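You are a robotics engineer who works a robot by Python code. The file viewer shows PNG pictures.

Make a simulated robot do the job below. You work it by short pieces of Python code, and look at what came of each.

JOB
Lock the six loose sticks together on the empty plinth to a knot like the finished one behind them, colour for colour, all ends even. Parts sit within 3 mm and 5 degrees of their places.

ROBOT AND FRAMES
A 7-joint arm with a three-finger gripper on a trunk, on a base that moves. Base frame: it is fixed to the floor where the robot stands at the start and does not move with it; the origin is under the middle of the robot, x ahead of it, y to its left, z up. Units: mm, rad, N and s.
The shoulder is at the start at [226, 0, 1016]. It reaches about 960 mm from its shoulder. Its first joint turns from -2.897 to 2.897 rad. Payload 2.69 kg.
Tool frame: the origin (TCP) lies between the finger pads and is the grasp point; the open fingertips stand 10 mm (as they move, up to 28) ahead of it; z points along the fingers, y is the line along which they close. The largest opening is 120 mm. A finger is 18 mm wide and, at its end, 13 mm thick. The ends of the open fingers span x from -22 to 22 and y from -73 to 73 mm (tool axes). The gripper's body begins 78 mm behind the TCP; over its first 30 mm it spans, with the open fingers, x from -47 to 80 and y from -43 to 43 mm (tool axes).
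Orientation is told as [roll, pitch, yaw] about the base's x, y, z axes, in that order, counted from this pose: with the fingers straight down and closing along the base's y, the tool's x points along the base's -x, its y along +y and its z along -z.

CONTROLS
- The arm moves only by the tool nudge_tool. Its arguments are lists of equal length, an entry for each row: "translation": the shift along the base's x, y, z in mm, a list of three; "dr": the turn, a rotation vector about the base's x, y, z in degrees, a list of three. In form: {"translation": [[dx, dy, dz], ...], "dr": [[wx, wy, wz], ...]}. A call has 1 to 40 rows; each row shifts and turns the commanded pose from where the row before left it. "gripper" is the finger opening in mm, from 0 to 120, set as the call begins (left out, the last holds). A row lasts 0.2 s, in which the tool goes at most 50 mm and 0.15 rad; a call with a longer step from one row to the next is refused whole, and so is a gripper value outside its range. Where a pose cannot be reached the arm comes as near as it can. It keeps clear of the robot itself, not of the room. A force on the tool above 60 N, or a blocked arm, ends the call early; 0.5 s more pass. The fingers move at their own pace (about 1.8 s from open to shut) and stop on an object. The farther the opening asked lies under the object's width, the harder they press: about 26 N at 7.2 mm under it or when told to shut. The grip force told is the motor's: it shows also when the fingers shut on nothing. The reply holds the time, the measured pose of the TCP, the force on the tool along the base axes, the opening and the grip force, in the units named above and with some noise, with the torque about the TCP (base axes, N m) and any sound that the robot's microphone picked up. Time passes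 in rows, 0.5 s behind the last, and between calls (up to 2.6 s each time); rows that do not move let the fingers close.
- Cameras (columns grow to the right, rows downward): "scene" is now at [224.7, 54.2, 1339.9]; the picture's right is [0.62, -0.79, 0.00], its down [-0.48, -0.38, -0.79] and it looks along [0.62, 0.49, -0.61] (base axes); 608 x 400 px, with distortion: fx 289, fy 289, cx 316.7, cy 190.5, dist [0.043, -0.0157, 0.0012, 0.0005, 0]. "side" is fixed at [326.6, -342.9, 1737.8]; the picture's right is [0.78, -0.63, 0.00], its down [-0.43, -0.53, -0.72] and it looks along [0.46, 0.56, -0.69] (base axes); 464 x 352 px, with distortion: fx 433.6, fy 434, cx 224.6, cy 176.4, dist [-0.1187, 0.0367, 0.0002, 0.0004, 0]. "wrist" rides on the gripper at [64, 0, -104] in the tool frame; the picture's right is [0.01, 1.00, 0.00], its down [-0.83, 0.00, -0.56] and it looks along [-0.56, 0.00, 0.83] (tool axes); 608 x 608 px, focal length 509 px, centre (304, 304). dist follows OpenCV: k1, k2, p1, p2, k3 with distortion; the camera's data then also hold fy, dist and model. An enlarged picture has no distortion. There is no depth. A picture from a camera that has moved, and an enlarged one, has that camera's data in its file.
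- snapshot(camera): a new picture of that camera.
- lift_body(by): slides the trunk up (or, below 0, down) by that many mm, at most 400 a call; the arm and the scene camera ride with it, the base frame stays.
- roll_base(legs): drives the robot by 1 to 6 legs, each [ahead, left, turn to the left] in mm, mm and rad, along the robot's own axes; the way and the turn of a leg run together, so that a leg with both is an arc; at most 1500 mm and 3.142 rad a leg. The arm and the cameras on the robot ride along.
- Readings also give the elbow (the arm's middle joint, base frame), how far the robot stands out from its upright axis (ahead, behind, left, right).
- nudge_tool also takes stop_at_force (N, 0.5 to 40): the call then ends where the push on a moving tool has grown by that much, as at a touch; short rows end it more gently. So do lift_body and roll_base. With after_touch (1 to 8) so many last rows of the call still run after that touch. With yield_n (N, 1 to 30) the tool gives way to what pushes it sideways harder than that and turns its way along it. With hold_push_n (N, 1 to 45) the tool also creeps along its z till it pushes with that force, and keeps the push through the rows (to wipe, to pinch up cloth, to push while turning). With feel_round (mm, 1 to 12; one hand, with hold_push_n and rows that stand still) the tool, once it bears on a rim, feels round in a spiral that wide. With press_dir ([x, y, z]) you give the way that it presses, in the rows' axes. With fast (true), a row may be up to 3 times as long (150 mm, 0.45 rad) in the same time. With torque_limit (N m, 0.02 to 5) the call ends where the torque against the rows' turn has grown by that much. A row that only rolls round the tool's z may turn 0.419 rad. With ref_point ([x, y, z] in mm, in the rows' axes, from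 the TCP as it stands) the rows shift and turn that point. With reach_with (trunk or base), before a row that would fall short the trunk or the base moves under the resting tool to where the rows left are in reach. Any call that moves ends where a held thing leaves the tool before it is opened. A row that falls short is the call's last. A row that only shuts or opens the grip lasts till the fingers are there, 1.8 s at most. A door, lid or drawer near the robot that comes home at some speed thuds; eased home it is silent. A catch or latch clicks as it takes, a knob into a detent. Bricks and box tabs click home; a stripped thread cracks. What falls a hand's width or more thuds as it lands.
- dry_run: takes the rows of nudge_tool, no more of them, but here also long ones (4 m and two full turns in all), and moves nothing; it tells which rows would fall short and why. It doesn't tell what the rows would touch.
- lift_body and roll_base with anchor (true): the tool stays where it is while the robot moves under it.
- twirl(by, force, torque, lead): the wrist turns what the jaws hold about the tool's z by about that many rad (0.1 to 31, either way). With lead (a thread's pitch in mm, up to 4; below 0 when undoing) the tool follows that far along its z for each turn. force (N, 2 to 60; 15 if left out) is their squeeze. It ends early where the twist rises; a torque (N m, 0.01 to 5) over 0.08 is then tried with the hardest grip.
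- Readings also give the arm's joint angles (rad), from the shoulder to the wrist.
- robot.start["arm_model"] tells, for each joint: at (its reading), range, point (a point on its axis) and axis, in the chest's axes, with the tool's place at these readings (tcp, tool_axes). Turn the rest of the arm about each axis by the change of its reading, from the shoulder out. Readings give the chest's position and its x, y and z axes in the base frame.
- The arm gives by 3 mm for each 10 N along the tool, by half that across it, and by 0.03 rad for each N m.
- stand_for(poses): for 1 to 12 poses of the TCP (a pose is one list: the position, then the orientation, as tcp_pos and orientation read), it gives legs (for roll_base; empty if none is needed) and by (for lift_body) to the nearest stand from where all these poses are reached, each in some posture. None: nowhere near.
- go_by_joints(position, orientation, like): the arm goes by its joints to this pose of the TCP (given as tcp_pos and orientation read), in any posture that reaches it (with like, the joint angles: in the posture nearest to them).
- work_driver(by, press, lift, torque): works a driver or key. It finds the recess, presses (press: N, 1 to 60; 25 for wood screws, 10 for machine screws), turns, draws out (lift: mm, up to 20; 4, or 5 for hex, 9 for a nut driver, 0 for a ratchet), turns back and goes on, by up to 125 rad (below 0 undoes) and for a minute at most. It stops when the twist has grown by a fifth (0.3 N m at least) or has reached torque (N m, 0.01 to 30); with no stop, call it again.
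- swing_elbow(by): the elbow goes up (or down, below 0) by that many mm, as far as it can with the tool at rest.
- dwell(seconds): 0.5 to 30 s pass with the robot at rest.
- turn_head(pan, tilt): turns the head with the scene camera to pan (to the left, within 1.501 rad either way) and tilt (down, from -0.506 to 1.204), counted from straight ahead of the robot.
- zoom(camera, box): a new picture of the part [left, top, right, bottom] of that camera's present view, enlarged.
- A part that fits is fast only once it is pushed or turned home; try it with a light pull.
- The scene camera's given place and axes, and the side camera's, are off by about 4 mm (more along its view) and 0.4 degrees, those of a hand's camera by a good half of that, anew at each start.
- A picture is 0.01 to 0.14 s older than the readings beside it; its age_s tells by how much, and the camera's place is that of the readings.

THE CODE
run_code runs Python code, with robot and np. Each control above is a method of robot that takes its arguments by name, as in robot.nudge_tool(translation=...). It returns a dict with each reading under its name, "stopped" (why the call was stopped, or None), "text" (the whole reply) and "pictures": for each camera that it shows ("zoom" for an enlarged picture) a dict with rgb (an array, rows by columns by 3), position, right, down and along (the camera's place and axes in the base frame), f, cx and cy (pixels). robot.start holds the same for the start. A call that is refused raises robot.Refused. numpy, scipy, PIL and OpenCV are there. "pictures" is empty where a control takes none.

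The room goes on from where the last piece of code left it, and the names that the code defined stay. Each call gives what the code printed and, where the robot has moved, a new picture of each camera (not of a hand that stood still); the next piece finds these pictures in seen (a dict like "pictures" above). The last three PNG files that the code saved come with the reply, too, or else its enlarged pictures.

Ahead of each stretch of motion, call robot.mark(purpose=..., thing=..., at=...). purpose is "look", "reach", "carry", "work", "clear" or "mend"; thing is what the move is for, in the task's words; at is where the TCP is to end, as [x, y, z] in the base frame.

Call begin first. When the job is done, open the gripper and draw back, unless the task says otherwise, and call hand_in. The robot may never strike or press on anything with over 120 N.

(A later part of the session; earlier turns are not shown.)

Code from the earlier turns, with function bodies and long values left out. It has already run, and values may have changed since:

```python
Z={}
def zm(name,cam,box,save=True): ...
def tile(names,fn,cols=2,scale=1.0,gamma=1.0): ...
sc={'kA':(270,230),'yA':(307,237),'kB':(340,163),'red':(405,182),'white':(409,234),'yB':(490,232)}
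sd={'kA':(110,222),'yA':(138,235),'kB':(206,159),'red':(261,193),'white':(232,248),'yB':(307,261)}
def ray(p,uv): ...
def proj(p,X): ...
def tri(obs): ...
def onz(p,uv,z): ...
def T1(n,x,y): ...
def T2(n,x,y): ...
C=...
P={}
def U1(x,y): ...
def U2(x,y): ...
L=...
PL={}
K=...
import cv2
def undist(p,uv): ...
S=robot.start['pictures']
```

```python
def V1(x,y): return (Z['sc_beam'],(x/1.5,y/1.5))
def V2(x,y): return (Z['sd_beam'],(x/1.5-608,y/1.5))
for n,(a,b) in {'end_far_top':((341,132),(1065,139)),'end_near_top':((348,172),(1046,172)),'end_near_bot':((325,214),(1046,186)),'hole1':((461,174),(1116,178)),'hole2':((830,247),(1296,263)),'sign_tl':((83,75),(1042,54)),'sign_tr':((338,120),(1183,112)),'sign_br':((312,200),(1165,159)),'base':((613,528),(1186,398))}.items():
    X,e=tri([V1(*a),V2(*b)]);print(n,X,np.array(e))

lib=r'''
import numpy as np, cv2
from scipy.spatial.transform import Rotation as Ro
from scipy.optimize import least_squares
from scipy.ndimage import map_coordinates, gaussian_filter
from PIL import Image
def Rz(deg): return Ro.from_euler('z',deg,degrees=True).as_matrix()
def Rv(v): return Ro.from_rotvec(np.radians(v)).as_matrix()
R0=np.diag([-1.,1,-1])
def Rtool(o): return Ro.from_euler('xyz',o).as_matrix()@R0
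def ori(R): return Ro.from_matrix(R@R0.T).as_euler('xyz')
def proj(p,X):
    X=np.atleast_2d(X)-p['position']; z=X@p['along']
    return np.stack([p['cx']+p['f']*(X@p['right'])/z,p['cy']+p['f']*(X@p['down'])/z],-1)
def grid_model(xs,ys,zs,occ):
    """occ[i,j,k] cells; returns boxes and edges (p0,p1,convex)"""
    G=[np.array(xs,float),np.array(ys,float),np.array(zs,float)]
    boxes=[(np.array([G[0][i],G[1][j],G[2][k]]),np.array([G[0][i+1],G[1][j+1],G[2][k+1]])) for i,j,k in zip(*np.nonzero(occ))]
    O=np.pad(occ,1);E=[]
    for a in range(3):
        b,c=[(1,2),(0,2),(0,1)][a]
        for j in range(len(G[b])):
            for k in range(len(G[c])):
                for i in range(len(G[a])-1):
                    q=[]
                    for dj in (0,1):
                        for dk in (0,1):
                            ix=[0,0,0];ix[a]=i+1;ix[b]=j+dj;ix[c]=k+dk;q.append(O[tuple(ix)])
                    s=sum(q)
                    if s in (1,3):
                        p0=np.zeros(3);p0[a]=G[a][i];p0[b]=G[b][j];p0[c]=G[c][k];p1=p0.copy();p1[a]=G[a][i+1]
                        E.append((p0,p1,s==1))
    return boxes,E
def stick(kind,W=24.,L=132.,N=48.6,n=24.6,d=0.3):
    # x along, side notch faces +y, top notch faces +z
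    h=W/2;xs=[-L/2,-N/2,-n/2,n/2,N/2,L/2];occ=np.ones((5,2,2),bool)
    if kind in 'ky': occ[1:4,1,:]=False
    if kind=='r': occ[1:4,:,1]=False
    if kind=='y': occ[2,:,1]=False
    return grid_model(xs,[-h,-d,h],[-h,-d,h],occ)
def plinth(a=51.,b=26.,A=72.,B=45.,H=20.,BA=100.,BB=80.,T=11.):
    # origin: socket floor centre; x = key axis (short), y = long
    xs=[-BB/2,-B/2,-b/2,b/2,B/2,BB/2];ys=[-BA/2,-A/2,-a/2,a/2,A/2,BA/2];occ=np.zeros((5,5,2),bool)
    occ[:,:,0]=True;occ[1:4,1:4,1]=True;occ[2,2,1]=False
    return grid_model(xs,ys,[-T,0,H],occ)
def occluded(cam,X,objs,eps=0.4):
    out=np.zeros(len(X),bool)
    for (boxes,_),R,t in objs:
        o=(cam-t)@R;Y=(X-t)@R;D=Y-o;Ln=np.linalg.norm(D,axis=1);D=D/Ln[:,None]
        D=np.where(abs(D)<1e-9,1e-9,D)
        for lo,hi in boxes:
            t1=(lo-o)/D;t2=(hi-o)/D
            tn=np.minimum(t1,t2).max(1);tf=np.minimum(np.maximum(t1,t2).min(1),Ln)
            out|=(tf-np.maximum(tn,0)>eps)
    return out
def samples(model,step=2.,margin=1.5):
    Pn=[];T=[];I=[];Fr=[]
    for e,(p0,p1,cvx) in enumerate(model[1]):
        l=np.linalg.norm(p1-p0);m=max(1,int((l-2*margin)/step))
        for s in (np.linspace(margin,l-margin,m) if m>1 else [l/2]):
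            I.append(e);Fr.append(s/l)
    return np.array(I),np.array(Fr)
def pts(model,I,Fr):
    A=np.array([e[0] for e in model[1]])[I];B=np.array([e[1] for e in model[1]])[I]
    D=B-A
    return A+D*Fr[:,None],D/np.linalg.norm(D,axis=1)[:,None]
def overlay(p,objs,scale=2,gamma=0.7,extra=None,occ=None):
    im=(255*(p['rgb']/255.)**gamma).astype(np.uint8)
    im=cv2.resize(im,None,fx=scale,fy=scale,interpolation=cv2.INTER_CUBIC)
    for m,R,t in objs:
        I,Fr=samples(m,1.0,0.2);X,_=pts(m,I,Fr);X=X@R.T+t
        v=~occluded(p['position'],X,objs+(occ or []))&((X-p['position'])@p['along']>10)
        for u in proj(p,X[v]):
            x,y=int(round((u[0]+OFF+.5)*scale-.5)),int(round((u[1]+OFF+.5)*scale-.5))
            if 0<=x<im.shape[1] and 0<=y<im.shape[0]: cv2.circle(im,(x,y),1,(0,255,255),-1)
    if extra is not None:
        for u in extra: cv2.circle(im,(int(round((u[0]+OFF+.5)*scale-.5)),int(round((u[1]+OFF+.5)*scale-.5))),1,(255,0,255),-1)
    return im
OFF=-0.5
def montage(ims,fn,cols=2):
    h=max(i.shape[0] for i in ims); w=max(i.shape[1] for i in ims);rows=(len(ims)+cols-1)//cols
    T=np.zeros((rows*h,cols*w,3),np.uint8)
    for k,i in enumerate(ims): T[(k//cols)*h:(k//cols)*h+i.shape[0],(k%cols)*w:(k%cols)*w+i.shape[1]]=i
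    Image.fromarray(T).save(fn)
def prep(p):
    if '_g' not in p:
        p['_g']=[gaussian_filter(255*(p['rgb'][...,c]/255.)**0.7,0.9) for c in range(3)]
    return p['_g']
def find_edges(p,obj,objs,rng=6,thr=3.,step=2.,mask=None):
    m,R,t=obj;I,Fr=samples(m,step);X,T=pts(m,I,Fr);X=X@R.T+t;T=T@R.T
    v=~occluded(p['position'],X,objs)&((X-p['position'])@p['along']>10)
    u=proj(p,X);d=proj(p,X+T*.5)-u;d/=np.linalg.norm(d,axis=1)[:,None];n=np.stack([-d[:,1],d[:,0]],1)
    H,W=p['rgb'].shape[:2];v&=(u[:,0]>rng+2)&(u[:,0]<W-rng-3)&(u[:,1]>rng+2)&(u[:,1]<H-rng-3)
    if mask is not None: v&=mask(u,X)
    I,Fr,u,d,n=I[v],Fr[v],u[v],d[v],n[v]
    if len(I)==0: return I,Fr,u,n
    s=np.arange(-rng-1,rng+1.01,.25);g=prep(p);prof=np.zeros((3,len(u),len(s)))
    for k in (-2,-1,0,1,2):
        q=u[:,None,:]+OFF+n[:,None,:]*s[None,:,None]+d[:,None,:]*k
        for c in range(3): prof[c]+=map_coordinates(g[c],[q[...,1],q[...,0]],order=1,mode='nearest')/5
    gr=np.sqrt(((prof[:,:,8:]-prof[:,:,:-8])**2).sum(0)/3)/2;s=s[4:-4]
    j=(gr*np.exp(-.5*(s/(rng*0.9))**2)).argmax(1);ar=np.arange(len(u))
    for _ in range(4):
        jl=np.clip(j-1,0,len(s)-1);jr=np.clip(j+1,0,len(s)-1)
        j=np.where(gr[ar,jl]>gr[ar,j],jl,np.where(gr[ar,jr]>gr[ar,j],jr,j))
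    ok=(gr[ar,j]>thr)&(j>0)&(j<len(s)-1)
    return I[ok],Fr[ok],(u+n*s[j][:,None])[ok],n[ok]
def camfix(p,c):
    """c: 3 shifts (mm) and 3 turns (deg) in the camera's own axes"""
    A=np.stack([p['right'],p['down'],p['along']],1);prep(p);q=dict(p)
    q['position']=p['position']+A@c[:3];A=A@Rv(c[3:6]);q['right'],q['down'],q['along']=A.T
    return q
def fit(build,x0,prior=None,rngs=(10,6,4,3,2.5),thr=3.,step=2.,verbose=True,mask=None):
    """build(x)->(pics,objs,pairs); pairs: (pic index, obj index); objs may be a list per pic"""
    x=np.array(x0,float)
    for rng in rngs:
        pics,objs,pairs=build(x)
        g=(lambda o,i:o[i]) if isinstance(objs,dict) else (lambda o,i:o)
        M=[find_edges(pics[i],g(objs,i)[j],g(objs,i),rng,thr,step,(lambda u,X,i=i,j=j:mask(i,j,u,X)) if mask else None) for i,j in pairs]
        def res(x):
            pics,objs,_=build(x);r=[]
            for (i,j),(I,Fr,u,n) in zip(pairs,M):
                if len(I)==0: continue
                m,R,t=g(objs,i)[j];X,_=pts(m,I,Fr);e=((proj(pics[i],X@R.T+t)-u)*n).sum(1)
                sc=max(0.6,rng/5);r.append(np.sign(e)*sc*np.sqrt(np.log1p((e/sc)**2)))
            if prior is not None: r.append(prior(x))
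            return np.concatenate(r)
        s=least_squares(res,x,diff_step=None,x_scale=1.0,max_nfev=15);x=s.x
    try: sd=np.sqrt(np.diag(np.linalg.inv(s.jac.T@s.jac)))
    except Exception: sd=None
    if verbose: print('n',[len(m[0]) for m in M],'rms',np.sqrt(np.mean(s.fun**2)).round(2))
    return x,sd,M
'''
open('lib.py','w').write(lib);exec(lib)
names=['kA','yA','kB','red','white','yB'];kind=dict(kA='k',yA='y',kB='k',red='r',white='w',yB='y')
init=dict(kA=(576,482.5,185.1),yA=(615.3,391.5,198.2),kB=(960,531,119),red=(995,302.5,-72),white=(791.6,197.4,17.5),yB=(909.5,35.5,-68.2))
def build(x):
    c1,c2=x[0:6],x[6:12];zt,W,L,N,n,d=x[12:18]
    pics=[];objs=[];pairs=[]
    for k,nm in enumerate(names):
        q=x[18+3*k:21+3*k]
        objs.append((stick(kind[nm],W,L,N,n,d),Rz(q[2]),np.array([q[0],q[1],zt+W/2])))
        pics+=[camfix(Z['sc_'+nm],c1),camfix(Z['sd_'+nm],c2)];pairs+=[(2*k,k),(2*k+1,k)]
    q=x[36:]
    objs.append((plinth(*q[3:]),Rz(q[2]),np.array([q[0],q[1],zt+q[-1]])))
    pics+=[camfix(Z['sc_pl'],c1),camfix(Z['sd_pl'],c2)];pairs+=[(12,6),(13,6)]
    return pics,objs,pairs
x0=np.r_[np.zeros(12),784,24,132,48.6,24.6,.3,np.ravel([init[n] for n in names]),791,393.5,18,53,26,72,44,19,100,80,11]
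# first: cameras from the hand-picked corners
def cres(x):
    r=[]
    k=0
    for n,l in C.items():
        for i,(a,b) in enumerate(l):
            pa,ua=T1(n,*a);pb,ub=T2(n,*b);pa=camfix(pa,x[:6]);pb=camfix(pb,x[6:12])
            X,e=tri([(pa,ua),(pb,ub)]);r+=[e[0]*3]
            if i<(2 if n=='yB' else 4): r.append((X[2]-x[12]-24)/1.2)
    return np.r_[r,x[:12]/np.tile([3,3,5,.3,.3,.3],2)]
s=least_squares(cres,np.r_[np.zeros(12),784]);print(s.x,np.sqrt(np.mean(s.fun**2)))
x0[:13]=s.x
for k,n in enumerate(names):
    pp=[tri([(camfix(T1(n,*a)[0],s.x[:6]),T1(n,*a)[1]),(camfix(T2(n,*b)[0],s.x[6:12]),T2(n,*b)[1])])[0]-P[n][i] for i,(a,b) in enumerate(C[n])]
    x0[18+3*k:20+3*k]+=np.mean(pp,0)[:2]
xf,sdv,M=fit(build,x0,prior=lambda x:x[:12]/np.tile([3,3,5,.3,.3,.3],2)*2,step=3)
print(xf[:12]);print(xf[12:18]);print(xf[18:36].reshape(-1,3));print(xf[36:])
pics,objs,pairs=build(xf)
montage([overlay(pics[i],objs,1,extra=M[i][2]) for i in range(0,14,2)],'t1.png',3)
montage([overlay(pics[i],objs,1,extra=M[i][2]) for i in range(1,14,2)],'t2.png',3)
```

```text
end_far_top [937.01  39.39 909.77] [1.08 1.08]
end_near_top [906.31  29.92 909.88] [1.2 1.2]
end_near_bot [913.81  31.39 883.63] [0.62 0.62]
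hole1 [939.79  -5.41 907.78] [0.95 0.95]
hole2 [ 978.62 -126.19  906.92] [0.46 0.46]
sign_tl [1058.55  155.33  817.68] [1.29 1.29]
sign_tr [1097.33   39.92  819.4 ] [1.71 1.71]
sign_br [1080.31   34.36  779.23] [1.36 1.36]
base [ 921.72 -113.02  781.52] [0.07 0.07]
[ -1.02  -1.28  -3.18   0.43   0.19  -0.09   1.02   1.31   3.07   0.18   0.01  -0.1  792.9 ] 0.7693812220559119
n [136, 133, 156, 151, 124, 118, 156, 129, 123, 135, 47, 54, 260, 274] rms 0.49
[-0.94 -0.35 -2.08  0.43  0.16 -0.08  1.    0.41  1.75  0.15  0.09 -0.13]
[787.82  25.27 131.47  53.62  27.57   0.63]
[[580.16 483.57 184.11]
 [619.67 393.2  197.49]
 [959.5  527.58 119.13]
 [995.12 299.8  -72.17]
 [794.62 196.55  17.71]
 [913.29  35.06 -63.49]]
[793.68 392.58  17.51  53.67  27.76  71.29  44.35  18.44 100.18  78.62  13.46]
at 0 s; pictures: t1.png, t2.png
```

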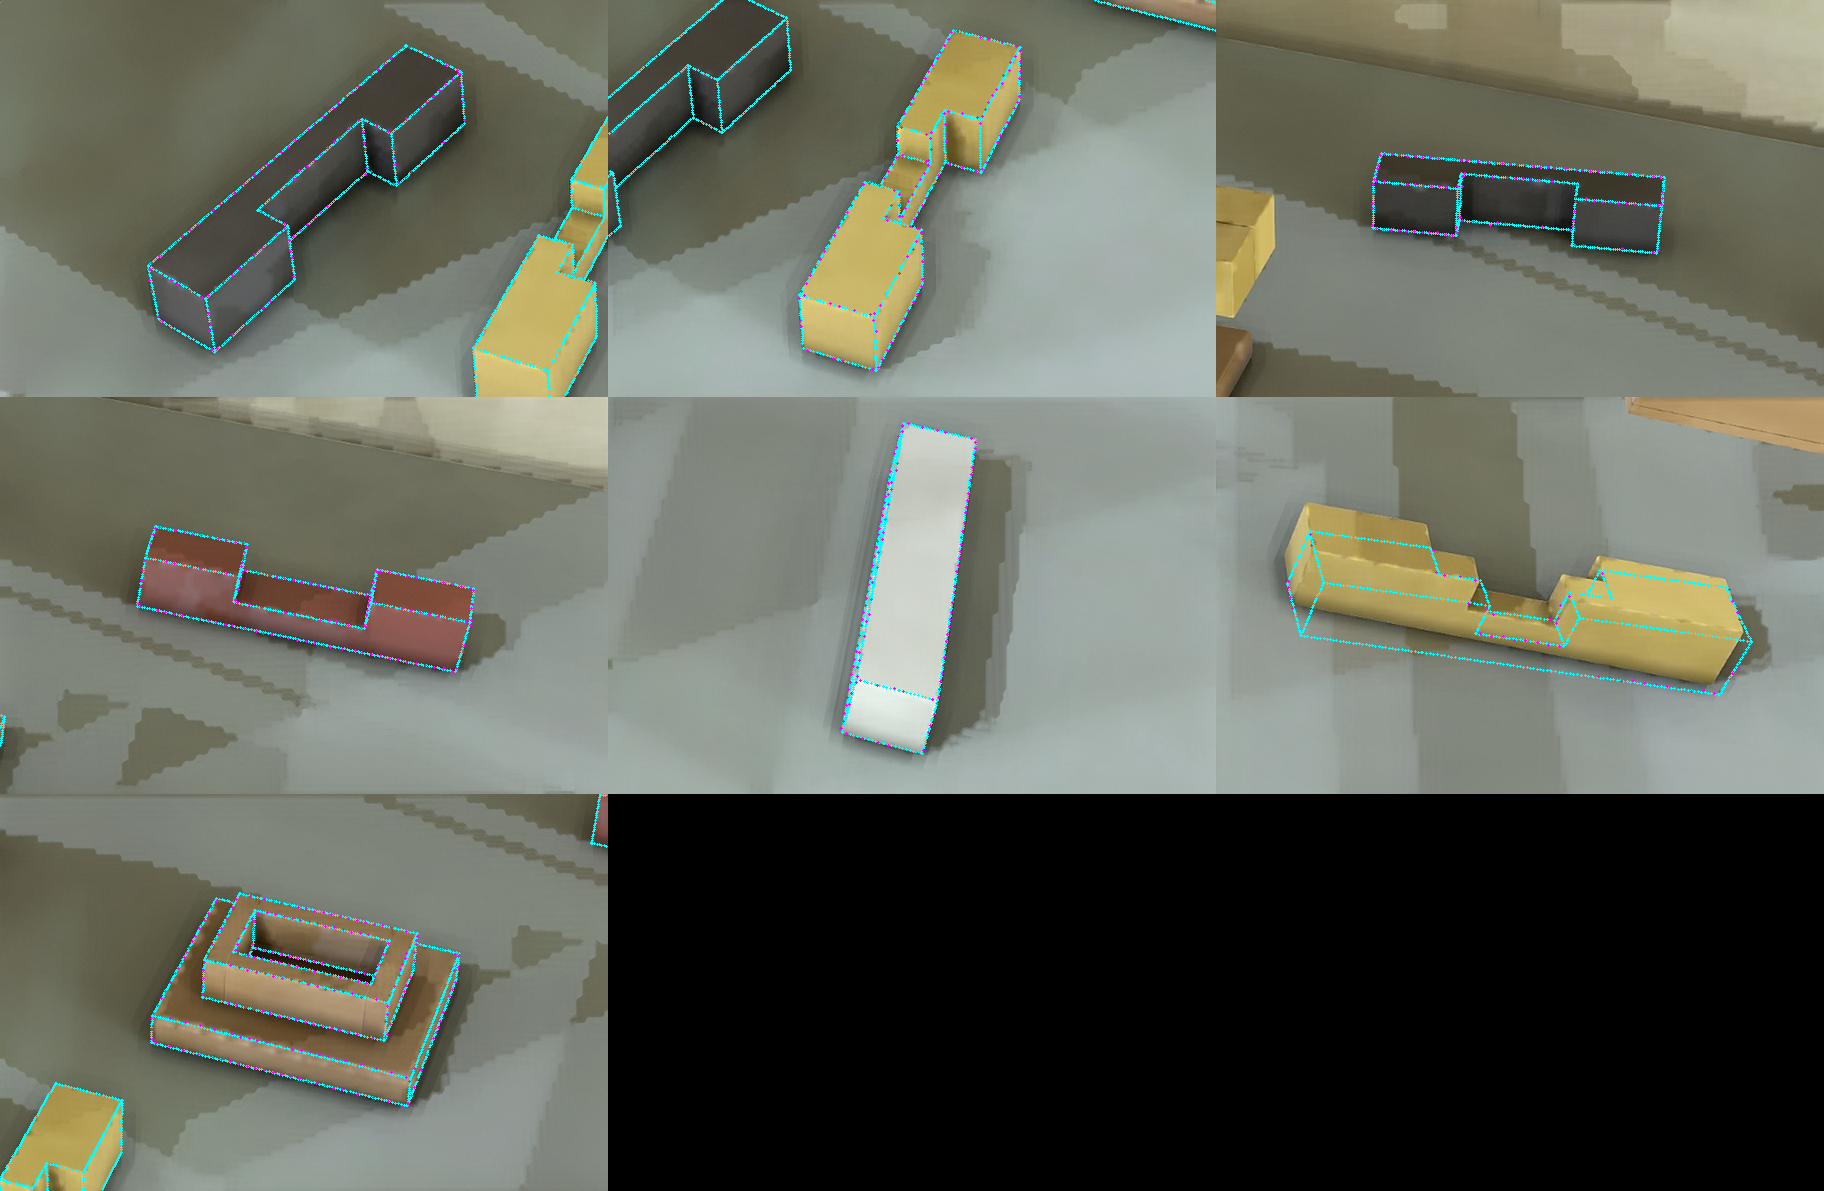

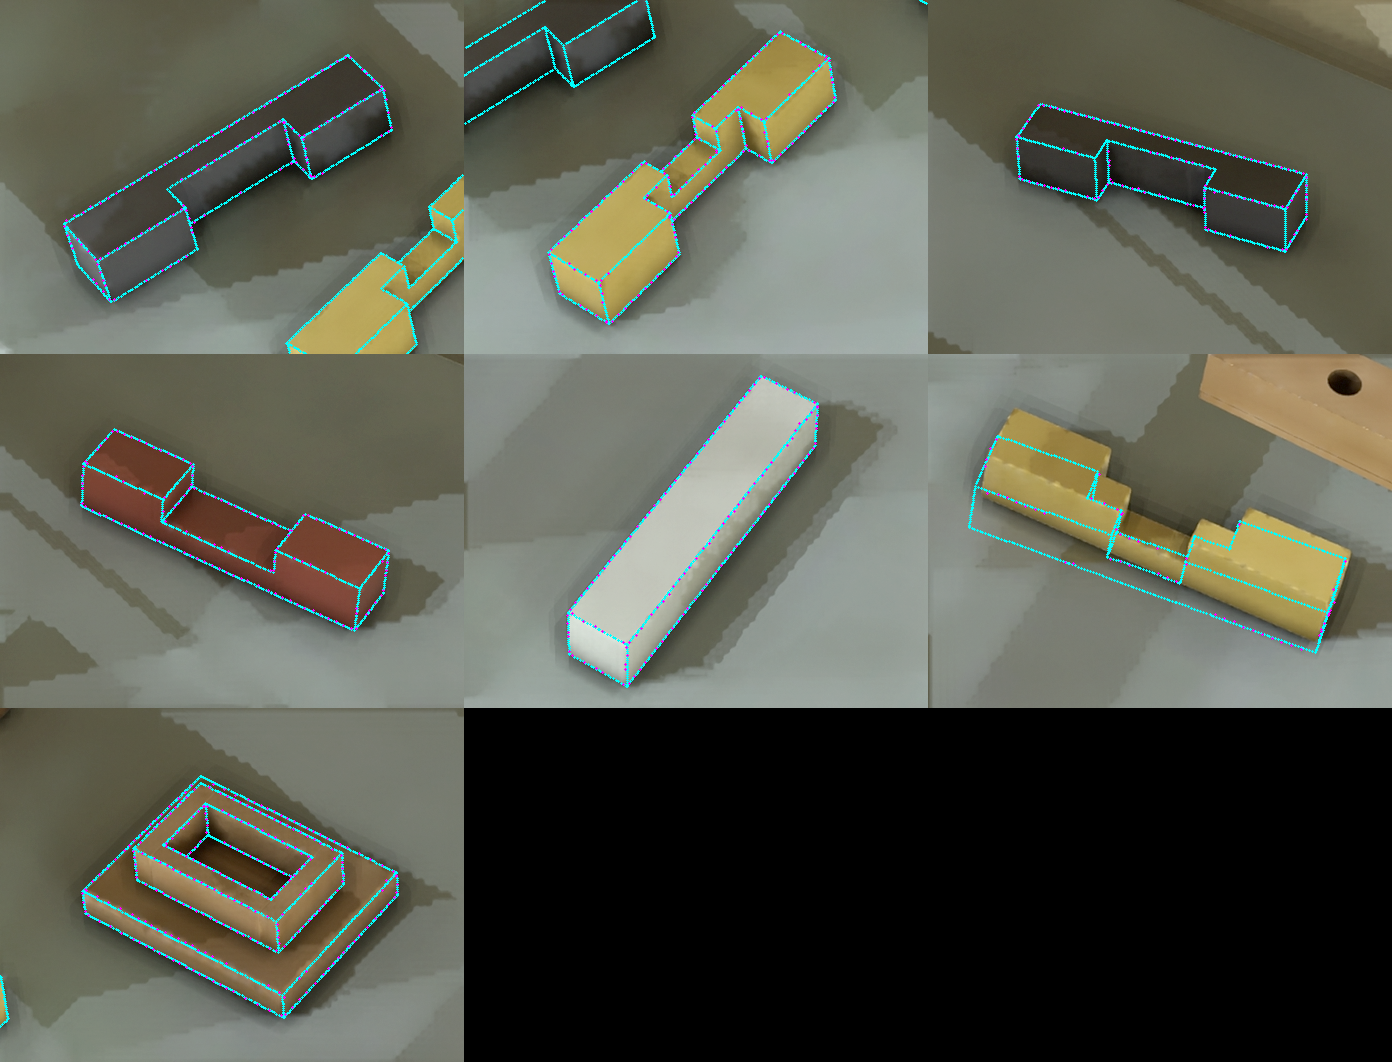

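```python
x0=xf.copy();x0[33:36]=[922.5,38,-68.2]
xf,sdv,M=fit(build,x0,prior=lambda x:x[:12]/np.tile([3,3,5,.3,.3,.3],2)*2,step=3)
print(xf[:12]);print(xf[12:18]);print(xf[18:36].reshape(-1,3));print(xf[36:]);xf0=xf.copy()
pics,objs,pairs=build(xf);objs0=objs
ims=[overlay(pics[i],objs,1,extra=M[i][2]) for i in (10,11)]
zt,W,L_,N,n_,d_=xf[12:18]
ex,ey,ez=np.eye(3)
def RR(a,b): return np.stack([a,b,np.cross(a,b)],1)
def knot(Rk,c,g=(12.6,12.6,-12.6,12.6,0,0),dims=None):
    # knot frame: x key axis, y left, z up; c centre
    dims=dims or (W,L_,N,n_,d_)
    parts=[('k',RR(ez,-ey),g[0]*ey),('k',RR(ez,ey),-g[0]*ey),('r',RR(ex,ey),g[2]*ez),('y',RR(ey,-ex),g[1]*ex+g[4]*ez),('y',RR(-ey,ex),-g[1]*ex+g[4]*ez),('w',RR(ex,ey),g[3]*ez)]
    return [(stick(k,*dims),Rk@R,c+Rk@t) for k,R,t in parts]
def buildm(x):
    pics=[camfix(Z['sc_knot'],xf[:6]),camfix(Z['sd_knot'],xf[6:12])]
    objs=knot(Rz(x[3]),x[:3],x[4:9])+[(plinth(*xf[39:]),Rz(x[3]),np.array([x[0],x[1],x[9]]))]
    return pics,objs,[(i,j) for i in (0,1) for j in range(7)]
xm,sdm,M=fit(buildm,[750,591,866,19,12.6,12.6,-12.6,12.6,0,801],rngs=(14,10,6,4,3),step=3)
print(xm)
pics,objs,pairs=buildm(xm)
ims+=[overlay(pics[i],objs,1) for i in (0,1)]
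montage(ims,'t1.png')
```

```text
n [149, 146, 170, 168, 136, 132, 171, 144, 134, 146, 172, 169, 260, 276] rms 0.47
[-0.95 -0.54 -1.82  0.46  0.15 -0.08  0.98  0.6   1.54  0.2   0.1  -0.14]
[787.61  25.3  131.68  53.63  27.4    0.53]
[[580.78 484.46 184.15]
 [620.34 394.01 197.52]
 [960.64 528.72 119.12]
 [996.25 300.65 -72.14]
 [795.45 197.21  17.71]
 [923.21  39.79 -68.45]]
[794.49 393.42  17.54  53.72  27.82  71.33  44.4   18.47 100.25  78.56  13.52]
n [56, 74, 63, 74, 123, 89, 179, 52, 60, 65, 70, 118, 105, 149] rms 0.47
[749.24 590.52 867.57  21.84  13.13  13.32 -13.08  12.65  -0.69 801.48]
at 0 s; pictures: t1.png
```

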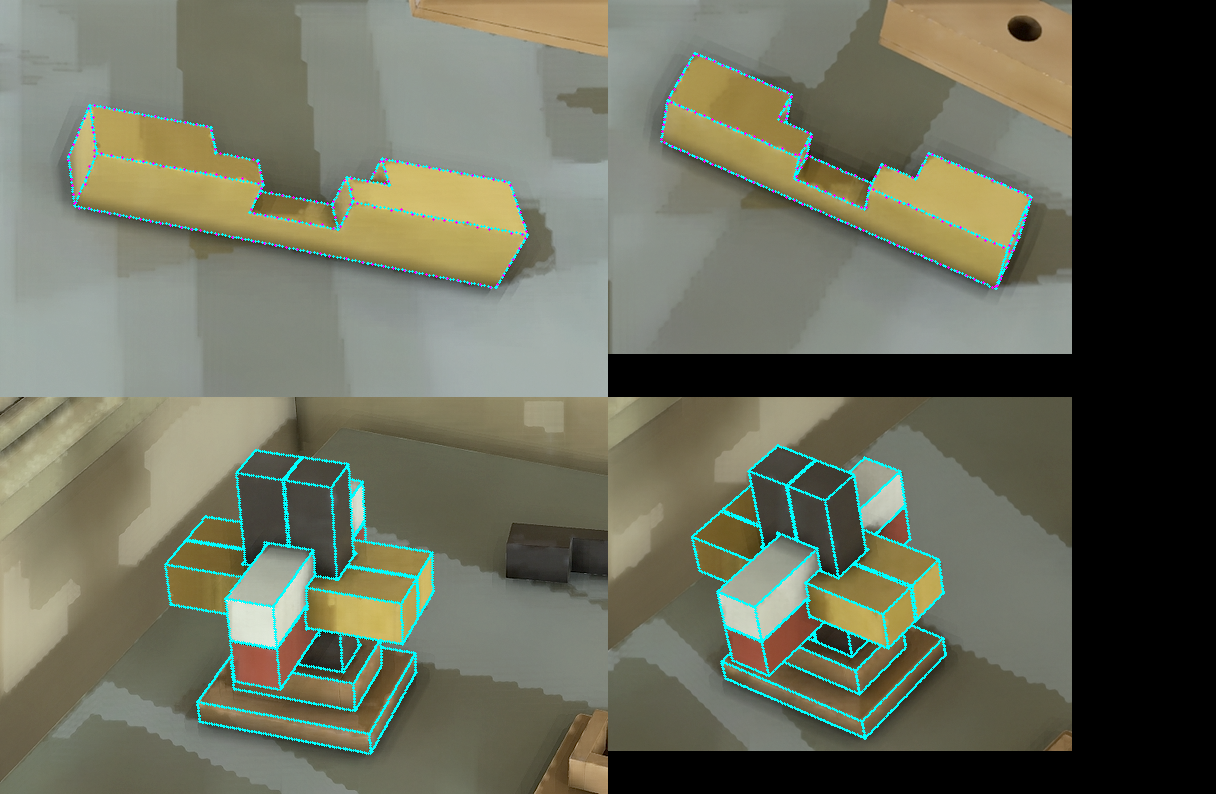

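```python
AM=robot.start['arm_model'];q0=np.array(AM['at']);RG=np.array(AM['range']);PT=np.array(AM['point']);AX=np.array(AM['axis']);AX/=np.linalg.norm(AX,axis=1)[:,None]
TA=np.array(AM['tool_axes']).T
def fk(q):
    R=np.eye(3);t=np.zeros(3);Pj=[];Aj=[]
    for i in range(7):
        Pj.append(R@PT[i]+t);Aj.append(R@AX[i])
        Ri=Ro.from_rotvec(AX[i]*(q[i]-q0[i])).as_matrix()
        t=t+R@(PT[i]-Ri@PT[i]);R=R@Ri
    return R@np.array(AM['tcp'])+t,R@TA,np.array(Pj),np.array(Aj)
def ik(p,R,q,base,it=60,k=0.15):
    # base: x,y,heading(deg),chest z
    Rb=Rz(base[2]);c=np.array([base[0],base[1],base[3]])+Rb@np.array([130,-2.7,0])
    p=Rb.T@(p-c);R=Rb.T@R;q=q.copy();mid=RG.mean(1);hw=(RG[:,1]-RG[:,0])/2
    for _ in range(it):
        x,Rq,Pj,Aj=fk(q);e=np.r_[(p-x)/300,Ro.from_matrix(R@Rq.T).as_rotvec()]
        J=np.r_[np.cross(Aj,x-Pj).T/300,Aj.T];Ji=J.T@np.linalg.inv(J@J.T+1e-4*np.eye(6))
        g=-((q-mid)/hw)**7*k
        q=np.clip(q+np.clip(Ji@e+(np.eye(7)-Ji@J)@g,-.3,.3),RG[:,0],RG[:,1])
    x,Rq,Pj,Aj=fk(q)
    return q,np.linalg.norm(p-x)+300*np.linalg.norm(Ro.from_matrix(R@Rq.T).as_rotvec()),Rb@Pj[3]+c
def H(psi,tilt=0):
    # tilt>0: hand leans to its camera side (fingers point away from the camera side)
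    return Rz(psi)@Rv([0,-tilt,0])@R0
print(H(0,20))
Fv=Rz(17.54)@ex;Lv=Rz(17.54)@ey;c0=np.array([794.5,393.4,0])
def KP(f,l,z): return c0+f*Fv+l*Lv+z*ez
def seqA(s):
    a=197.5 if s>0 else -162.5
    return [((990,476,900),119,20),((990,476,815),119,20),(KP(-10,13,990),a,-70),(KP(-10,13,915),a,-70),(KP(-70,13,960),a,-70),((575,480,900),4,20),((575,480,815),4,20),(KP(-100,-30,950),a,-70),(KP(-15,-13,860),a,-70),(KP(-80,-13,900),a,-70),((1011,255,900),108,15),((1011,255,815),108,15),(KP(-140,0,890),17.5,15),(KP(-50,0,870),17.5,15),((903,90,815),-68,18),(KP(-13,58,885),-72,18),((575,380,830),17.5,0),(KP(13,47,900),-72,0),((745,181,815),17.7,15),(KP(-140,0,900),17.5,15),(KP(-50,0,900),17.5,15)]
seqB=[((588,484,900),-176,20),((588,484,815),-176,20),(KP(-10,13,950),-162.5,-70),(KP(-10,13,870),-162.5,-70),(KP(-70,13,920),-162.5,-70),((960,528,900),-61,20),((960,528,815),-61,20),(KP(-15,-40,900),-162.5,-70),(KP(-15,-13,860),-162.5,-70),(KP(-80,-13,900),-162.5,-70),((981,346,900),-72,15),((981,346,815),-72,15)]+seqA(1)[12:]
def sim(seq,base,show=False):
    q=q0.copy();x,_,_,_=fk(q);Rb=Rz(base[2]);p=np.array([base[0],base[1],base[3]])+Rb@(x+[130,-2.7,0]);a=(base[2],0);worst=0;errs=[]
    for P_,psi,t in seq:
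        P_=np.array(P_,float)
        for s in np.linspace(0,1,9)[1:]:
            q,e,el=ik(p+(P_-p)*s,H(a[0]+(psi-a[0])*s,a[1]+(t-a[1])*s),q,base,12 if s<1 else 30)
        p=P_;a=(psi,t);errs.append(e)
        if show: print(P_,psi,t,'q',q,'err %.1f'%e,'elbow',el.round())
    return np.array(errs)
def B(f,l,h=17.5,z=1015): v=f*Fv+l*Lv;return (v[0],v[1],h,z)
print('A');sim(seqA(1),B(180,0),True)
print('B');_=sim(seqB,B(180,0),True)
```

```text
[[-0.94  0.    0.34]
 [ 0.    1.    0.  ]
 [-0.34  0.   -0.94]]
A
[990. 476. 900.] 119 20 q [ 0.2   1.67 -1.4   0.64  1.84 -1.66 -1.29] err 0.0 elbow [ 744.  192. 1058.]
[990. 476. 815.] 119 20 q [ 0.24  1.55 -1.42  0.73  1.77 -1.56 -1.29] err 0.0 elbow [ 749.  178. 1011.]
[781.05 402.78 990.  ] 197.5 -70 q [ 0.73  1.84 -1.45  2.53  0.64 -1.73 -1.35] err 0.0 elbow [ 722.   11. 1115.]
[781.05 402.78 915.  ] 197.5 -70 q [ 0.68  1.75 -1.7   2.54  0.41 -1.75 -1.26] err 0.0 elbow [ 735.   24. 1076.]
[723.84 384.7  960.  ] 197.5 -70 q [ 0.66  1.93 -1.53  2.57  0.67 -1.85 -1.12] err 81.0 elbow [ 720.   36. 1142.]
[575. 480. 900.] 4 20 q [ 0.19  1.92 -1.42  2.22  1.67 -1.71  2.27] err 0.0 elbow [ 723.  194. 1141.]
[575. 480. 815.] 4 20 q [ 0.15  1.81 -1.62  2.27  1.47 -1.62  2.35] err 0.0 elbow [ 732.  209. 1099.]
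[708.19 334.66 950.  ] 197.5 -70 q [ 0.87  1.91 -1.51  2.57  0.63 -1.83 -1.12] err 204.1 elbow [ 697.  -31. 1136.]
[784.12 376.48 860.  ] 197.5 -70 q [ 0.76  1.6  -1.87  2.56  0.16 -1.74 -1.3 ] err 0.0 elbow [ 730.   -7. 1016.]
[722.14 356.89 900.  ] 197.5 -70 q [ 0.7   1.84 -1.79  2.57  0.41 -1.88 -1.07] err 135.3 elbow [ 728.   20. 1102.]
[1011.  255.  900.] 108 15 q [ 0.74  1.71 -1.46  1.09  1.89 -1.63 -1.19] err 0.0 elbow [ 730.    4. 1068.]
[1011.  255.  815.] 108 15 q [ 0.76  1.58 -1.51  1.15  1.8  -1.53 -1.19] err 0.0 elbow [ 731.   -5. 1022.]
[661.01 351.21 890.  ] 17.5 15 q [ 0.79  1.81 -1.3   2.43  1.67 -1.58  1.67] err 0.0 elbow [ 715.  -11. 1110.]
[746.82 378.33 870.  ] 17.5 15 q [ 0.75  1.76 -1.43  2.2   1.55 -1.54  1.46] err 0.0 elbow [ 725.    0. 1089.]
[903.  90. 815.] -68 18 q [ 1.16  1.78 -1.66  1.86  1.49 -1.61  2.19] err 0.0 elbow [ 651. -122. 1085.]
[764.62 444.79 885.  ] -72 18 q [ 0.31  1.98 -1.71  1.67  1.89 -1.71  2.87] err 0.0 elbow [ 724.  156. 1154.]
[575. 380. 830.] 17.5 0 q [ 0.58  1.74 -1.46  2.42  1.76 -1.52  1.84] err 0.0 elbow [ 743.   60. 1078.]
[792.73 442.13 900.  ] -72 0 q [ 0.51  1.88 -1.53  1.7   1.88 -1.57  2.76] err 0.0 elbow [ 734.   85. 1125.]
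[745. 181. 815.] 17.7 15 q [ 1.41  1.66 -1.5   2.48  1.45 -1.42  1.09] err 0.0 elbow [ 583. -184. 1049.]
[661.01 351.21 900.  ] 17.5 15 q [ 0.79  1.82 -1.28  2.42  1.7  -1.6   1.66] err 0.0 elbow [ 714.  -11. 1114.]
[746.82 378.33 900.  ] 17.5 15 q [ 0.75  1.8  -1.36  2.17  1.61 -1.58  1.44] err 0.0 elbow [ 721.    1. 1103.]
B
[588. 484. 900.] -176 20 q [ 0.26  2.16 -2.13  2.16  2.86 -0.74  3.  ] err 552.7 elbow [ 699.  166. 1201.]
[588. 484. 815.] -176 20 q [-0.05  2.16 -2.52  2.05  2.86 -0.78  3.  ] err 516.9 elbow [ 680.  249. 1192.]
[781.05 402.78 950.  ] -162.5 -70 q [ 2.86  0.33  1.6   2.57  2.86 -2.01  3.  ] err 1031.7 elbow [277.  87. 674.]
[781.05 402.78 870.  ] -162.5 -70 q [ 1.51 -1.05  2.57  0.03  2.86 -2.01  3.  ] err 1595.6 elbow [258. 420. 862.]
[723.84 384.7  920.  ] -162.5 -70 q [ 1.51 -1.05  2.57  0.03  2.86 -2.01  3.  ] err 1550.5 elbow [258. 420. 862.]
[960. 528. 900.] -61 20 q [-2.86 -1.15  1.69  0.92  1.32 -2.01 -3.  ] err 743.8 elbow [721. 165. 872.]
[960. 528. 815.] -61 20 q [-2.86 -1.15  1.61  0.92  1.23 -2.01 -3.  ] err 697.7 elbow [720. 165. 870.]
[792.25 350.74 900.  ] -162.5 -70 q [-2.2  -0.76  1.64  2.57 -0.12 -1.74 -2.27] err 43.0 elbow [614.   2. 755.]
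[784.12 376.48 860.  ] -162.5 -70 q [-2.18 -0.61  1.5   2.56 -0.31 -1.66 -2.31] err 0.0 elbow [576.  24. 719.]
[722.14 356.89 900.  ] -162.5 -70 q [-2.27 -0.47  1.54  2.57 -0.44 -1.85 -2.51] err 136.3 elbow [548.  63. 694.]
[981. 346. 900.] -72 15 q [-2.79 -1.15  1.8   1.25  1.36 -2.01 -3.  ] err 548.2 elbow [725. 139. 876.]
[981. 346. 815.] -72 15 q [-2.75 -1.15  1.69  1.29  1.25 -2.01 -3.  ] err 483.8 elbow [724. 126. 873.]
[661.01 351.21 890.  ] 17.5 15 q [-2.82 -1.15  2.06  2.14  1.75 -2.01 -3.  ] err 597.6 elbow [728. 145. 884.]
[746.82 378.33 870.  ] 17.5 15 q [-2.75 -1.15  1.85  2.01  1.52 -2.01 -3.  ] err 675.3 elbow [726. 127. 877.]
[903.  90. 815.] -68 18 q [-2.12 -1.15  1.67  1.81  1.33 -2.01 -3.  ] err 484.3 elbow [665. -69. 872.]
[764.62 444.79 885.  ] -72 18 q [-2.86 -1.15  1.9   1.65  1.55 -2.01 -3.  ] err 316.2 elbow [724. 163. 879.]
[575. 380. 830.] 17.5 0 q [-2.75 -1.15  1.9   2.34  1.63 -2.01 -3.  ] err 448.5 elbow [727. 126. 879.]
[792.73 442.13 900.  ] -72 0 q [-2.79 -1.15  2.03  1.68  1.5  -2.01 -3.  ] err 271.7 elbow [728. 137. 883.]
[745. 181. 815.] 17.7 15 q [-2.07 -1.15  1.73  2.39  1.39 -2.01 -3.  ] err 702.6 elbow [655. -83. 874.]
[661.01 351.21 900.  ] 17.5 15 q [-2.85 -1.15  2.1   2.1   1.79 -2.01 -3.  ] err 609.1 elbow [727. 157. 885.]
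[746.82 378.33 900.  ] 17.5 15 q [-2.83 -1.15  1.93  1.9   1.61 -2.01 -3.  ] err 705.9 elbow [726. 153. 880.]
at 0 s; pictures: none, as the robot has not moved
```

```python
SH=np.array([230,-2.7,0])
def wrist(P_,psi,t): return np.array(P_,float)-235*H(psi,t)[:,2]
def seqA(al=22):
    a=197.5;b=-(90-al)
    return [((990,476,900),119,al),((990,476,815),119,al),(KP(5,13,960),a,b),(KP(10,13,910),a,b),(KP(-25,13,935),a,b),((575,480,900),4,al),((575,480,815),4,al),(KP(-15,-45,890),a,b),(KP(-15,-13,860),a,b),(KP(-35,-13,875),a,b),((1011,255,900),108,15),((1011,255,815),108,15),(KP(-140,0,890),17.5,15),(KP(-50,0,870),17.5,15),((903,90,815),-68,18),(KP(-13,58,885),-72,18),((575,380,830),17.5,0),(KP(13,47,900),-72,0),((745,181,815),17.7,15),(KP(-140,0,900),17.5,15),(KP(-50,0,900),17.5,15)]
Wp=np.array([wrist(*s) for s in seqA()])
for f in (100,125,150,175,200):
    row=[]
    for l in (-150,-100,-50,0,50):
        b=B(f,l);s=np.array([b[0],b[1],b[3]])+Rz(b[2])@SH
        d=np.linalg.norm(Wp-s,axis=1);row.append('%3d-%3d'%(d.min(),d.max()))
    print(f,row)
_=sim(seqA(),B(160,-70),True);print(B(160,-70))
```

```text
100 ['388-812', '370-800', '345-791', '323-785', '307-782']
125 ['364-788', '349-776', '324-766', '300-760', '283-757']
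150 ['340-765', '328-752', '302-742', '278-735', '259-732']
175 ['316-741', '304-728', '280-717', '257-711', '236-707']
200 ['293-717', '280-704', '259-693', '235-686', '213-683']
[990. 476. 900.] 119 22 q [-0.37  1.76 -1.38  0.03  1.72 -1.72 -1.69] err 244.7 elbow [ 648.  295. 1088.]
[990. 476. 815.] 119 22 q [ 0.12  1.48 -1.23  0.45  1.62 -1.58 -1.23] err 141.8 elbow [741. 148. 996.]
[795.35 407.3  960.  ] 197.5 -68 q [ 0.49  1.82 -1.58  2.32  0.61 -1.73 -1.32] err 0.0 elbow [ 743.   20. 1104.]
[800.12 408.81 910.  ] 197.5 -68 q [ 0.46  1.75 -1.7   2.31  0.48 -1.72 -1.27] err 0.0 elbow [ 750.   27. 1075.]
[766.74 398.26 935.  ] 197.5 -68 q [ 0.45  1.85 -1.65  2.39  0.6  -1.78 -1.2 ] err 0.0 elbow [ 742.   33. 1110.]
[575. 480. 900.] 4 22 q [-0.01  1.92 -1.51  2.    1.61 -1.72  2.23] err 0.0 elbow [ 705.  186. 1139.]
[575. 480. 815.] 4 22 q [-0.04  1.81 -1.67  2.04  1.45 -1.64  2.3 ] err 0.0 elbow [ 713.  198. 1096.]
[793.76 345.97 890.  ] 197.5 -68 q [ 0.63  1.76 -1.77  2.47  0.41 -1.7  -1.22] err 0.0 elbow [ 741.  -31. 1077.]
[784.12 376.48 860.  ] 197.5 -68 q [ 0.5   1.69 -1.84  2.4   0.35 -1.76 -1.19] err 0.0 elbow [ 752.   11. 1049.]
[765.05 370.46 875.  ] 197.5 -68 q [ 0.48  1.77 -1.83  2.46  0.43 -1.79 -1.12] err 0.0 elbow [ 749.   21. 1078.]
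[1011.  255.  900.] 108 15 q [ 0.59  1.7  -1.46  1.02  1.86 -1.62 -1.11] err 0.0 elbow [ 746.  -18. 1066.]
[1011.  255.  815.] 108 15 q [ 0.61  1.58 -1.5   1.08  1.78 -1.52 -1.11] err 0.0 elbow [ 747.  -28. 1019.]
[661.01 351.21 890.  ] 17.5 15 q [ 0.55  1.82 -1.37  2.27  1.63 -1.6   1.74] err 0.0 elbow [ 739.   -2. 1111.]
[746.82 378.33 870.  ] 17.5 15 q [ 0.53  1.77 -1.47  2.04  1.53 -1.56  1.52] err 0.0 elbow [ 745.    3. 1090.]
[903.  90. 815.] -68 18 q [ 0.99  1.79 -1.68  1.83  1.53 -1.62  2.32] err 0.0 elbow [ 689. -148. 1090.]
[764.62 444.79 885.  ] -72 18 q [ 0.08  1.96 -1.78  1.43  1.9  -1.73  2.84] err 0.0 elbow [ 714.  155. 1145.]
[575. 380. 830.] 17.5 0 q [ 0.36  1.73 -1.5   2.23  1.74 -1.53  1.87] err 0.0 elbow [ 750.   64. 1076.]
[792.73 442.13 900.  ] -72 0 q [ 0.3   1.87 -1.58  1.51  1.87 -1.58  2.77] err 0.0 elbow [ 738.   85. 1121.]
[745. 181. 815.] 17.7 15 q [ 1.16  1.68 -1.52  2.43  1.43 -1.45  1.3 ] err 0.0 elbow [ 656. -198. 1056.]
[661.01 351.21 900.  ] 17.5 15 q [ 0.55  1.83 -1.35  2.26  1.65 -1.61  1.73] err 0.0 elbow [ 738.   -3. 1116.]
[746.82 378.33 900.  ] 17.5 15 q [ 0.53  1.8  -1.41  2.02  1.59 -1.59  1.5 ] err 0.0 elbow [ 742.    3. 1104.]
(np.float64(173.65709401032484), np.float64(-18.526027633823702), 17.5, 1015)
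at 0 s; pictures: none, as the robot has not moved
```

```python
sq=seqA(22);sq[0]=((960,450,880),119,22)
sq=[((700,100,1000),60,10)]+sq
_=sim(sq,B(215,-100),True);print(B(215,-100))
print(robot.stand_for(poses=[list(map(float,np.r_[p,ori(H(a,t))])) for p,a,t in [sq[i] for i in (2,4,7,9,10,12,15,16,17,19)]])['text'])
```

```text
[ 700.  100. 1000.] 60 10 q [ 1.49  1.81 -0.84  2.44  2.24 -1.65  0.38] err 0.0 elbow [ 608. -273. 1124.]
[960. 450. 880.] 119 22 q [ 0.31  1.6  -1.38  1.12  1.83 -1.53 -0.94] err 0.0 elbow [ 815.   71. 1033.]
[990. 476. 815.] 119 22 q [ 0.17  1.52 -1.39  0.87  1.75 -1.49 -1.08] err 0.0 elbow [ 808.  117. 1002.]
[795.35 407.3  960.  ] 197.5 -68 q [ 0.34  1.93 -1.61  2.38  0.73 -1.84 -1.14] err 0.0 elbow [ 794.   59. 1141.]
[800.12 408.81 910.  ] 197.5 -68 q [ 0.3   1.88 -1.76  2.37  0.62 -1.83 -1.06] err 0.0 elbow [ 800.   73. 1119.]
[766.74 398.26 935.  ] 197.5 -68 q [ 0.27  1.97 -1.69  2.44  0.76 -1.88 -0.99] err 0.0 elbow [ 787.   83. 1150.]
[575. 480. 900.] 4 22 q [-0.16  1.93 -1.53  1.99  1.65 -1.74  2.36] err 0.0 elbow [ 740.  217. 1145.]
[575. 480. 815.] 4 22 q [-0.19  1.83 -1.68  2.03  1.5  -1.65  2.44] err 0.0 elbow [ 747.  232. 1102.]
[793.76 345.97 890.  ] 197.5 -68 q [ 0.43  1.89 -1.82  2.54  0.55 -1.84 -0.99] err 0.0 elbow [ 802.   26. 1118.]
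[784.12 376.48 860.  ] 197.5 -68 q [ 0.28  1.87 -1.93  2.46  0.54 -1.86 -0.9 ] err 0.0 elbow [ 802.   79. 1110.]
[765.05 370.46 875.  ] 197.5 -68 q [ 0.25  1.93 -1.9   2.51  0.63 -1.89 -0.85] err 0.0 elbow [ 793.   89. 1132.]
[1011.  255.  900.] 108 15 q [ 0.71  1.7  -1.43  1.35  1.87 -1.58 -0.91] err 0.0 elbow [ 797.  -73. 1065.]
[1011.  255.  815.] 108 15 q [ 0.73  1.57 -1.5   1.39  1.77 -1.48 -0.92] err 0.0 elbow [ 798.  -80. 1019.]
[661.01 351.21 890.  ] 17.5 15 q [ 0.42  1.84 -1.36  2.34  1.67 -1.63  1.94] err 0.0 elbow [ 801.   31. 1120.]
[746.82 378.33 870.  ] 17.5 15 q [ 0.46  1.79 -1.46  2.14  1.56 -1.58  1.7 ] err 0.0 elbow [ 807.   18. 1098.]
[903.  90. 815.] -68 18 q [ 1.04  1.82 -1.66  2.03  1.56 -1.63  2.47] err 0.0 elbow [ 739. -172. 1099.]
[764.62 444.79 885.  ] -72 18 q [ 0.04  2.01 -1.79  1.54  1.97 -1.69  2.98] err 0.0 elbow [ 764.  157. 1160.]
[575. 380. 830.] 17.5 0 q [ 0.22  1.74 -1.5   2.27  1.75 -1.52  2.05] err 0.0 elbow [ 805.  102. 1078.]
[792.73 442.13 900.  ] -72 0 q [ 0.28  1.92 -1.59  1.64  1.92 -1.53  2.92] err 0.0 elbow [ 793.   80. 1138.]
[745. 181. 815.] 17.7 15 q [ 1.11  1.71 -1.5   2.57  1.44 -1.47  1.5 ] err 13.9 elbow [ 728. -196. 1066.]
[661.01 351.21 900.  ] 17.5 15 q [ 0.42  1.86 -1.33  2.33  1.7  -1.64  1.93] err 0.0 elbow [ 800.   30. 1124.]
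[746.82 378.33 900.  ] 17.5 15 q [ 0.46  1.83 -1.4   2.12  1.62 -1.61  1.67] err 0.0 elbow [ 803.   17. 1112.]
(np.float64(235.14111363197756), np.float64(-30.55579617541342), 17.5, 1015)
legs: [[300.0, 75.0, 0.0]]
by: -200.0
at 0 s; pictures: scene, wrist, side
```

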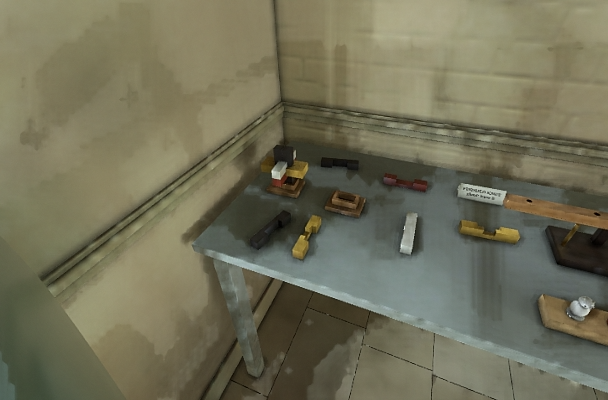

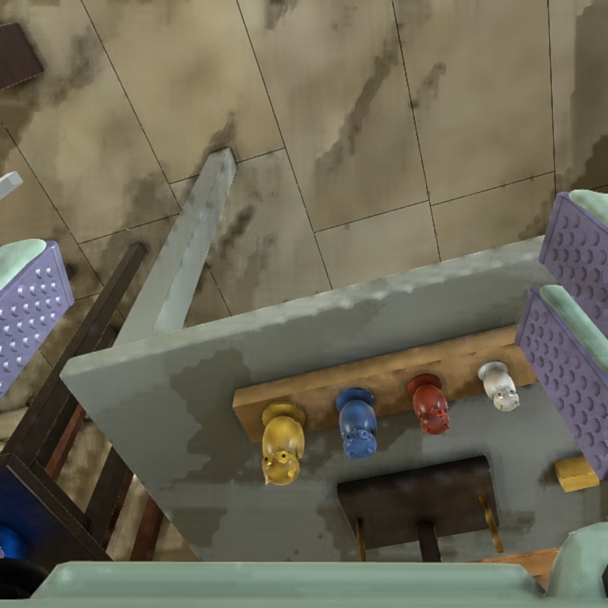

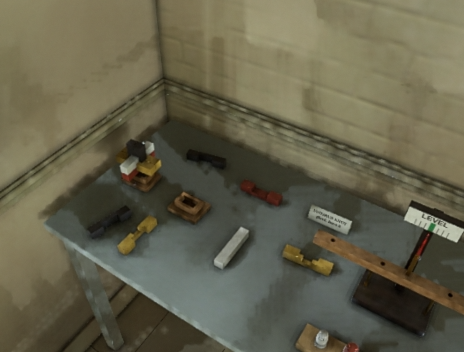

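```python
sq=seqA(22);sq[0]=((960,450,880),119,22);sq[-3]=((745,181,815),17.7,8)
print(sim([((780,50,1020),50,10)]+sq,(194,73,0,1015)))
robot.mark(purpose='reach',thing='far black stick',at=[703,-256,1091])
r=robot.roll_base(legs=[[198,71,0]]);print(r['text'])
```

```text
[0.   0.   0.   0.01 0.01 0.01 0.   0.   9.58 0.01 0.01 0.   0.   0.   0.   0.   0.01 0.   0.01 0.   0.   0.  ]
clock: 1.9
tcp_pos: [700.9, -256.7, 1091.3]
orientation: [0.001, 0.002, -0.003]
ft_force: [1.0, -0.1, 0.6]
moment: [-0.03, 0.0, -0.01]
finger_gap: 119.8
finger_force: 0.1
joint angles: [1.796, 1.948, -1.059, 1.689, 2.049, -1.99, 0.098]
elbow: [376.9, -256.9, 1164.4]
trunk travel left (down, up): [-593.0, 20.0]
robot x, y, heading: [196.7, 70.9, -0.002]
stands out: [553.0, 306.0, 306.0, 409.0]
chest position: [320.8, 70.3, 1015.6]
chest axes: [[1.0, 0.0001, -0.0002], [-0.0001, 1.0, -0.0001], [0.0002, 0.0001, 1.0]]
head pan, tilt: [0.667, 0.656]
at 2 s; pictures: scene, wrist, side
```

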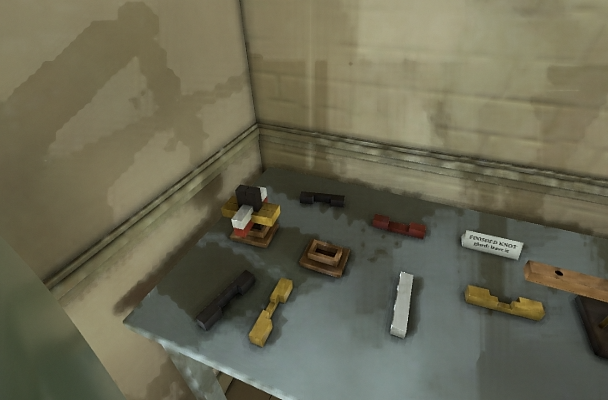

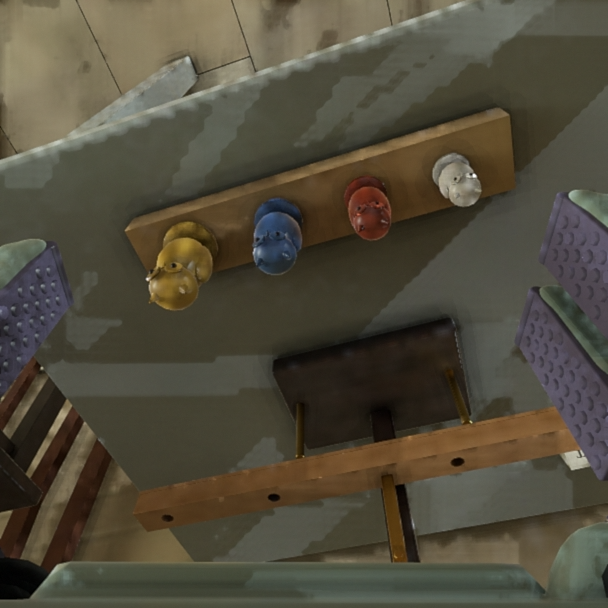

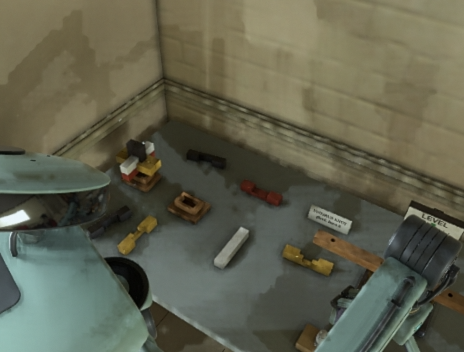

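```python
last=r
def projd(p,X):
    X=np.atleast_2d(X)-p['position'];z=X@p['along'];a=X@p['right']/z;b=X@p['down']/z
    if 'dist' in p:
        k1,k2,p1,p2,k3=p['dist'];r2=a*a+b*b;s=1+k1*r2+k2*r2*r2
        a,b=a*s+2*p1*a*b+p2*(r2+2*a*a),b*s+p1*(r2+2*b*b)+2*p2*a*b
    return np.stack([p['cx']+p['f']*a,p['cy']+p.get('fy',p['f'])*b],-1)
def zat(name,cam,X,half=None,pic=None):
    p=pic or robot.snapshot(camera=cam)['pictures'][cam];Hh,Ww=p['rgb'].shape[:2]
    u,v=projd(p,X)[0];half=half or Ww/12;hv=half*Hh/Ww
    u=np.clip(u,half,Ww-half);v=np.clip(v,hv,Hh-hv)
    return zm(name,cam,[float(u-half),float(v-hv),float(u+half),float(v+hv)],False)
for k,n in enumerate(names+['pl']):
    p=zat('s2_'+n,'scene',objs0[k][2],54,seen['scene'])
print({a:b for a,b in p.items() if a!='rgb'})
def build2(x):
    pics,objs,pairs=build(x[:47])
    for k,n in enumerate(names+['pl']):
        p=camfix(Z['s2_'+n],x[:6]);p['position']=p['position']+x[47:50];pics.append(p);pairs.append((len(pics)-1,k))
    return pics,objs,pairs
xf2,sd2,M=fit(build2,np.r_[xf0,0,0,0],prior=lambda x:np.r_[x[:12]/np.tile([3,3,5,.3,.3,.3],2)*2,x[47:50]/[1,1,.5]],step=3)
print(xf2[:12]);print(xf2[12:18]);print(xf2[18:36].reshape(-1,3));print(xf2[36:])
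pics,objs,pairs=build2(xf2)
montage([overlay(pics[i],objs,1) for i in range(14,21)],'t1.png',3)
```

```text
{'position': array([ 419.8,  125.3, 1339.8]), 'right': array([ 0.62, -0.79, -0.  ]), 'down': array([-0.48, -0.38, -0.79]), 'along': array([ 0.62,  0.49, -0.61]), 'f': 1623.5, 'cx': 253.7, 'cy': -143.0, 'age_s': 0.125}
n [142, 143, 164, 162, 130, 124, 164, 136, 129, 141, 165, 164, 261, 275, 145, 159, 146, 159, 125, 166, 287] rms 0.48
[ 0.36 -0.9  -3.02  0.43  0.17 -0.09 -0.27  0.71  3.41  0.14  0.09 -0.14]
[792.8   25.12 130.65  53.18  27.19   0.52]
[[578.11 479.17 184.04]
 [617.37 389.4  197.48]
 [954.81 522.78 119.16]
 [990.22 296.62 -72.12]
 [791.18 194.19  17.72]
 [917.98  37.94 -68.42]]
[789.9  388.54  17.53  53.19  27.65  70.68  44.11  18.4   99.5   77.41  13.69   1.25   1.05   0.5 ]
at 2 s; pictures: t1.png
```

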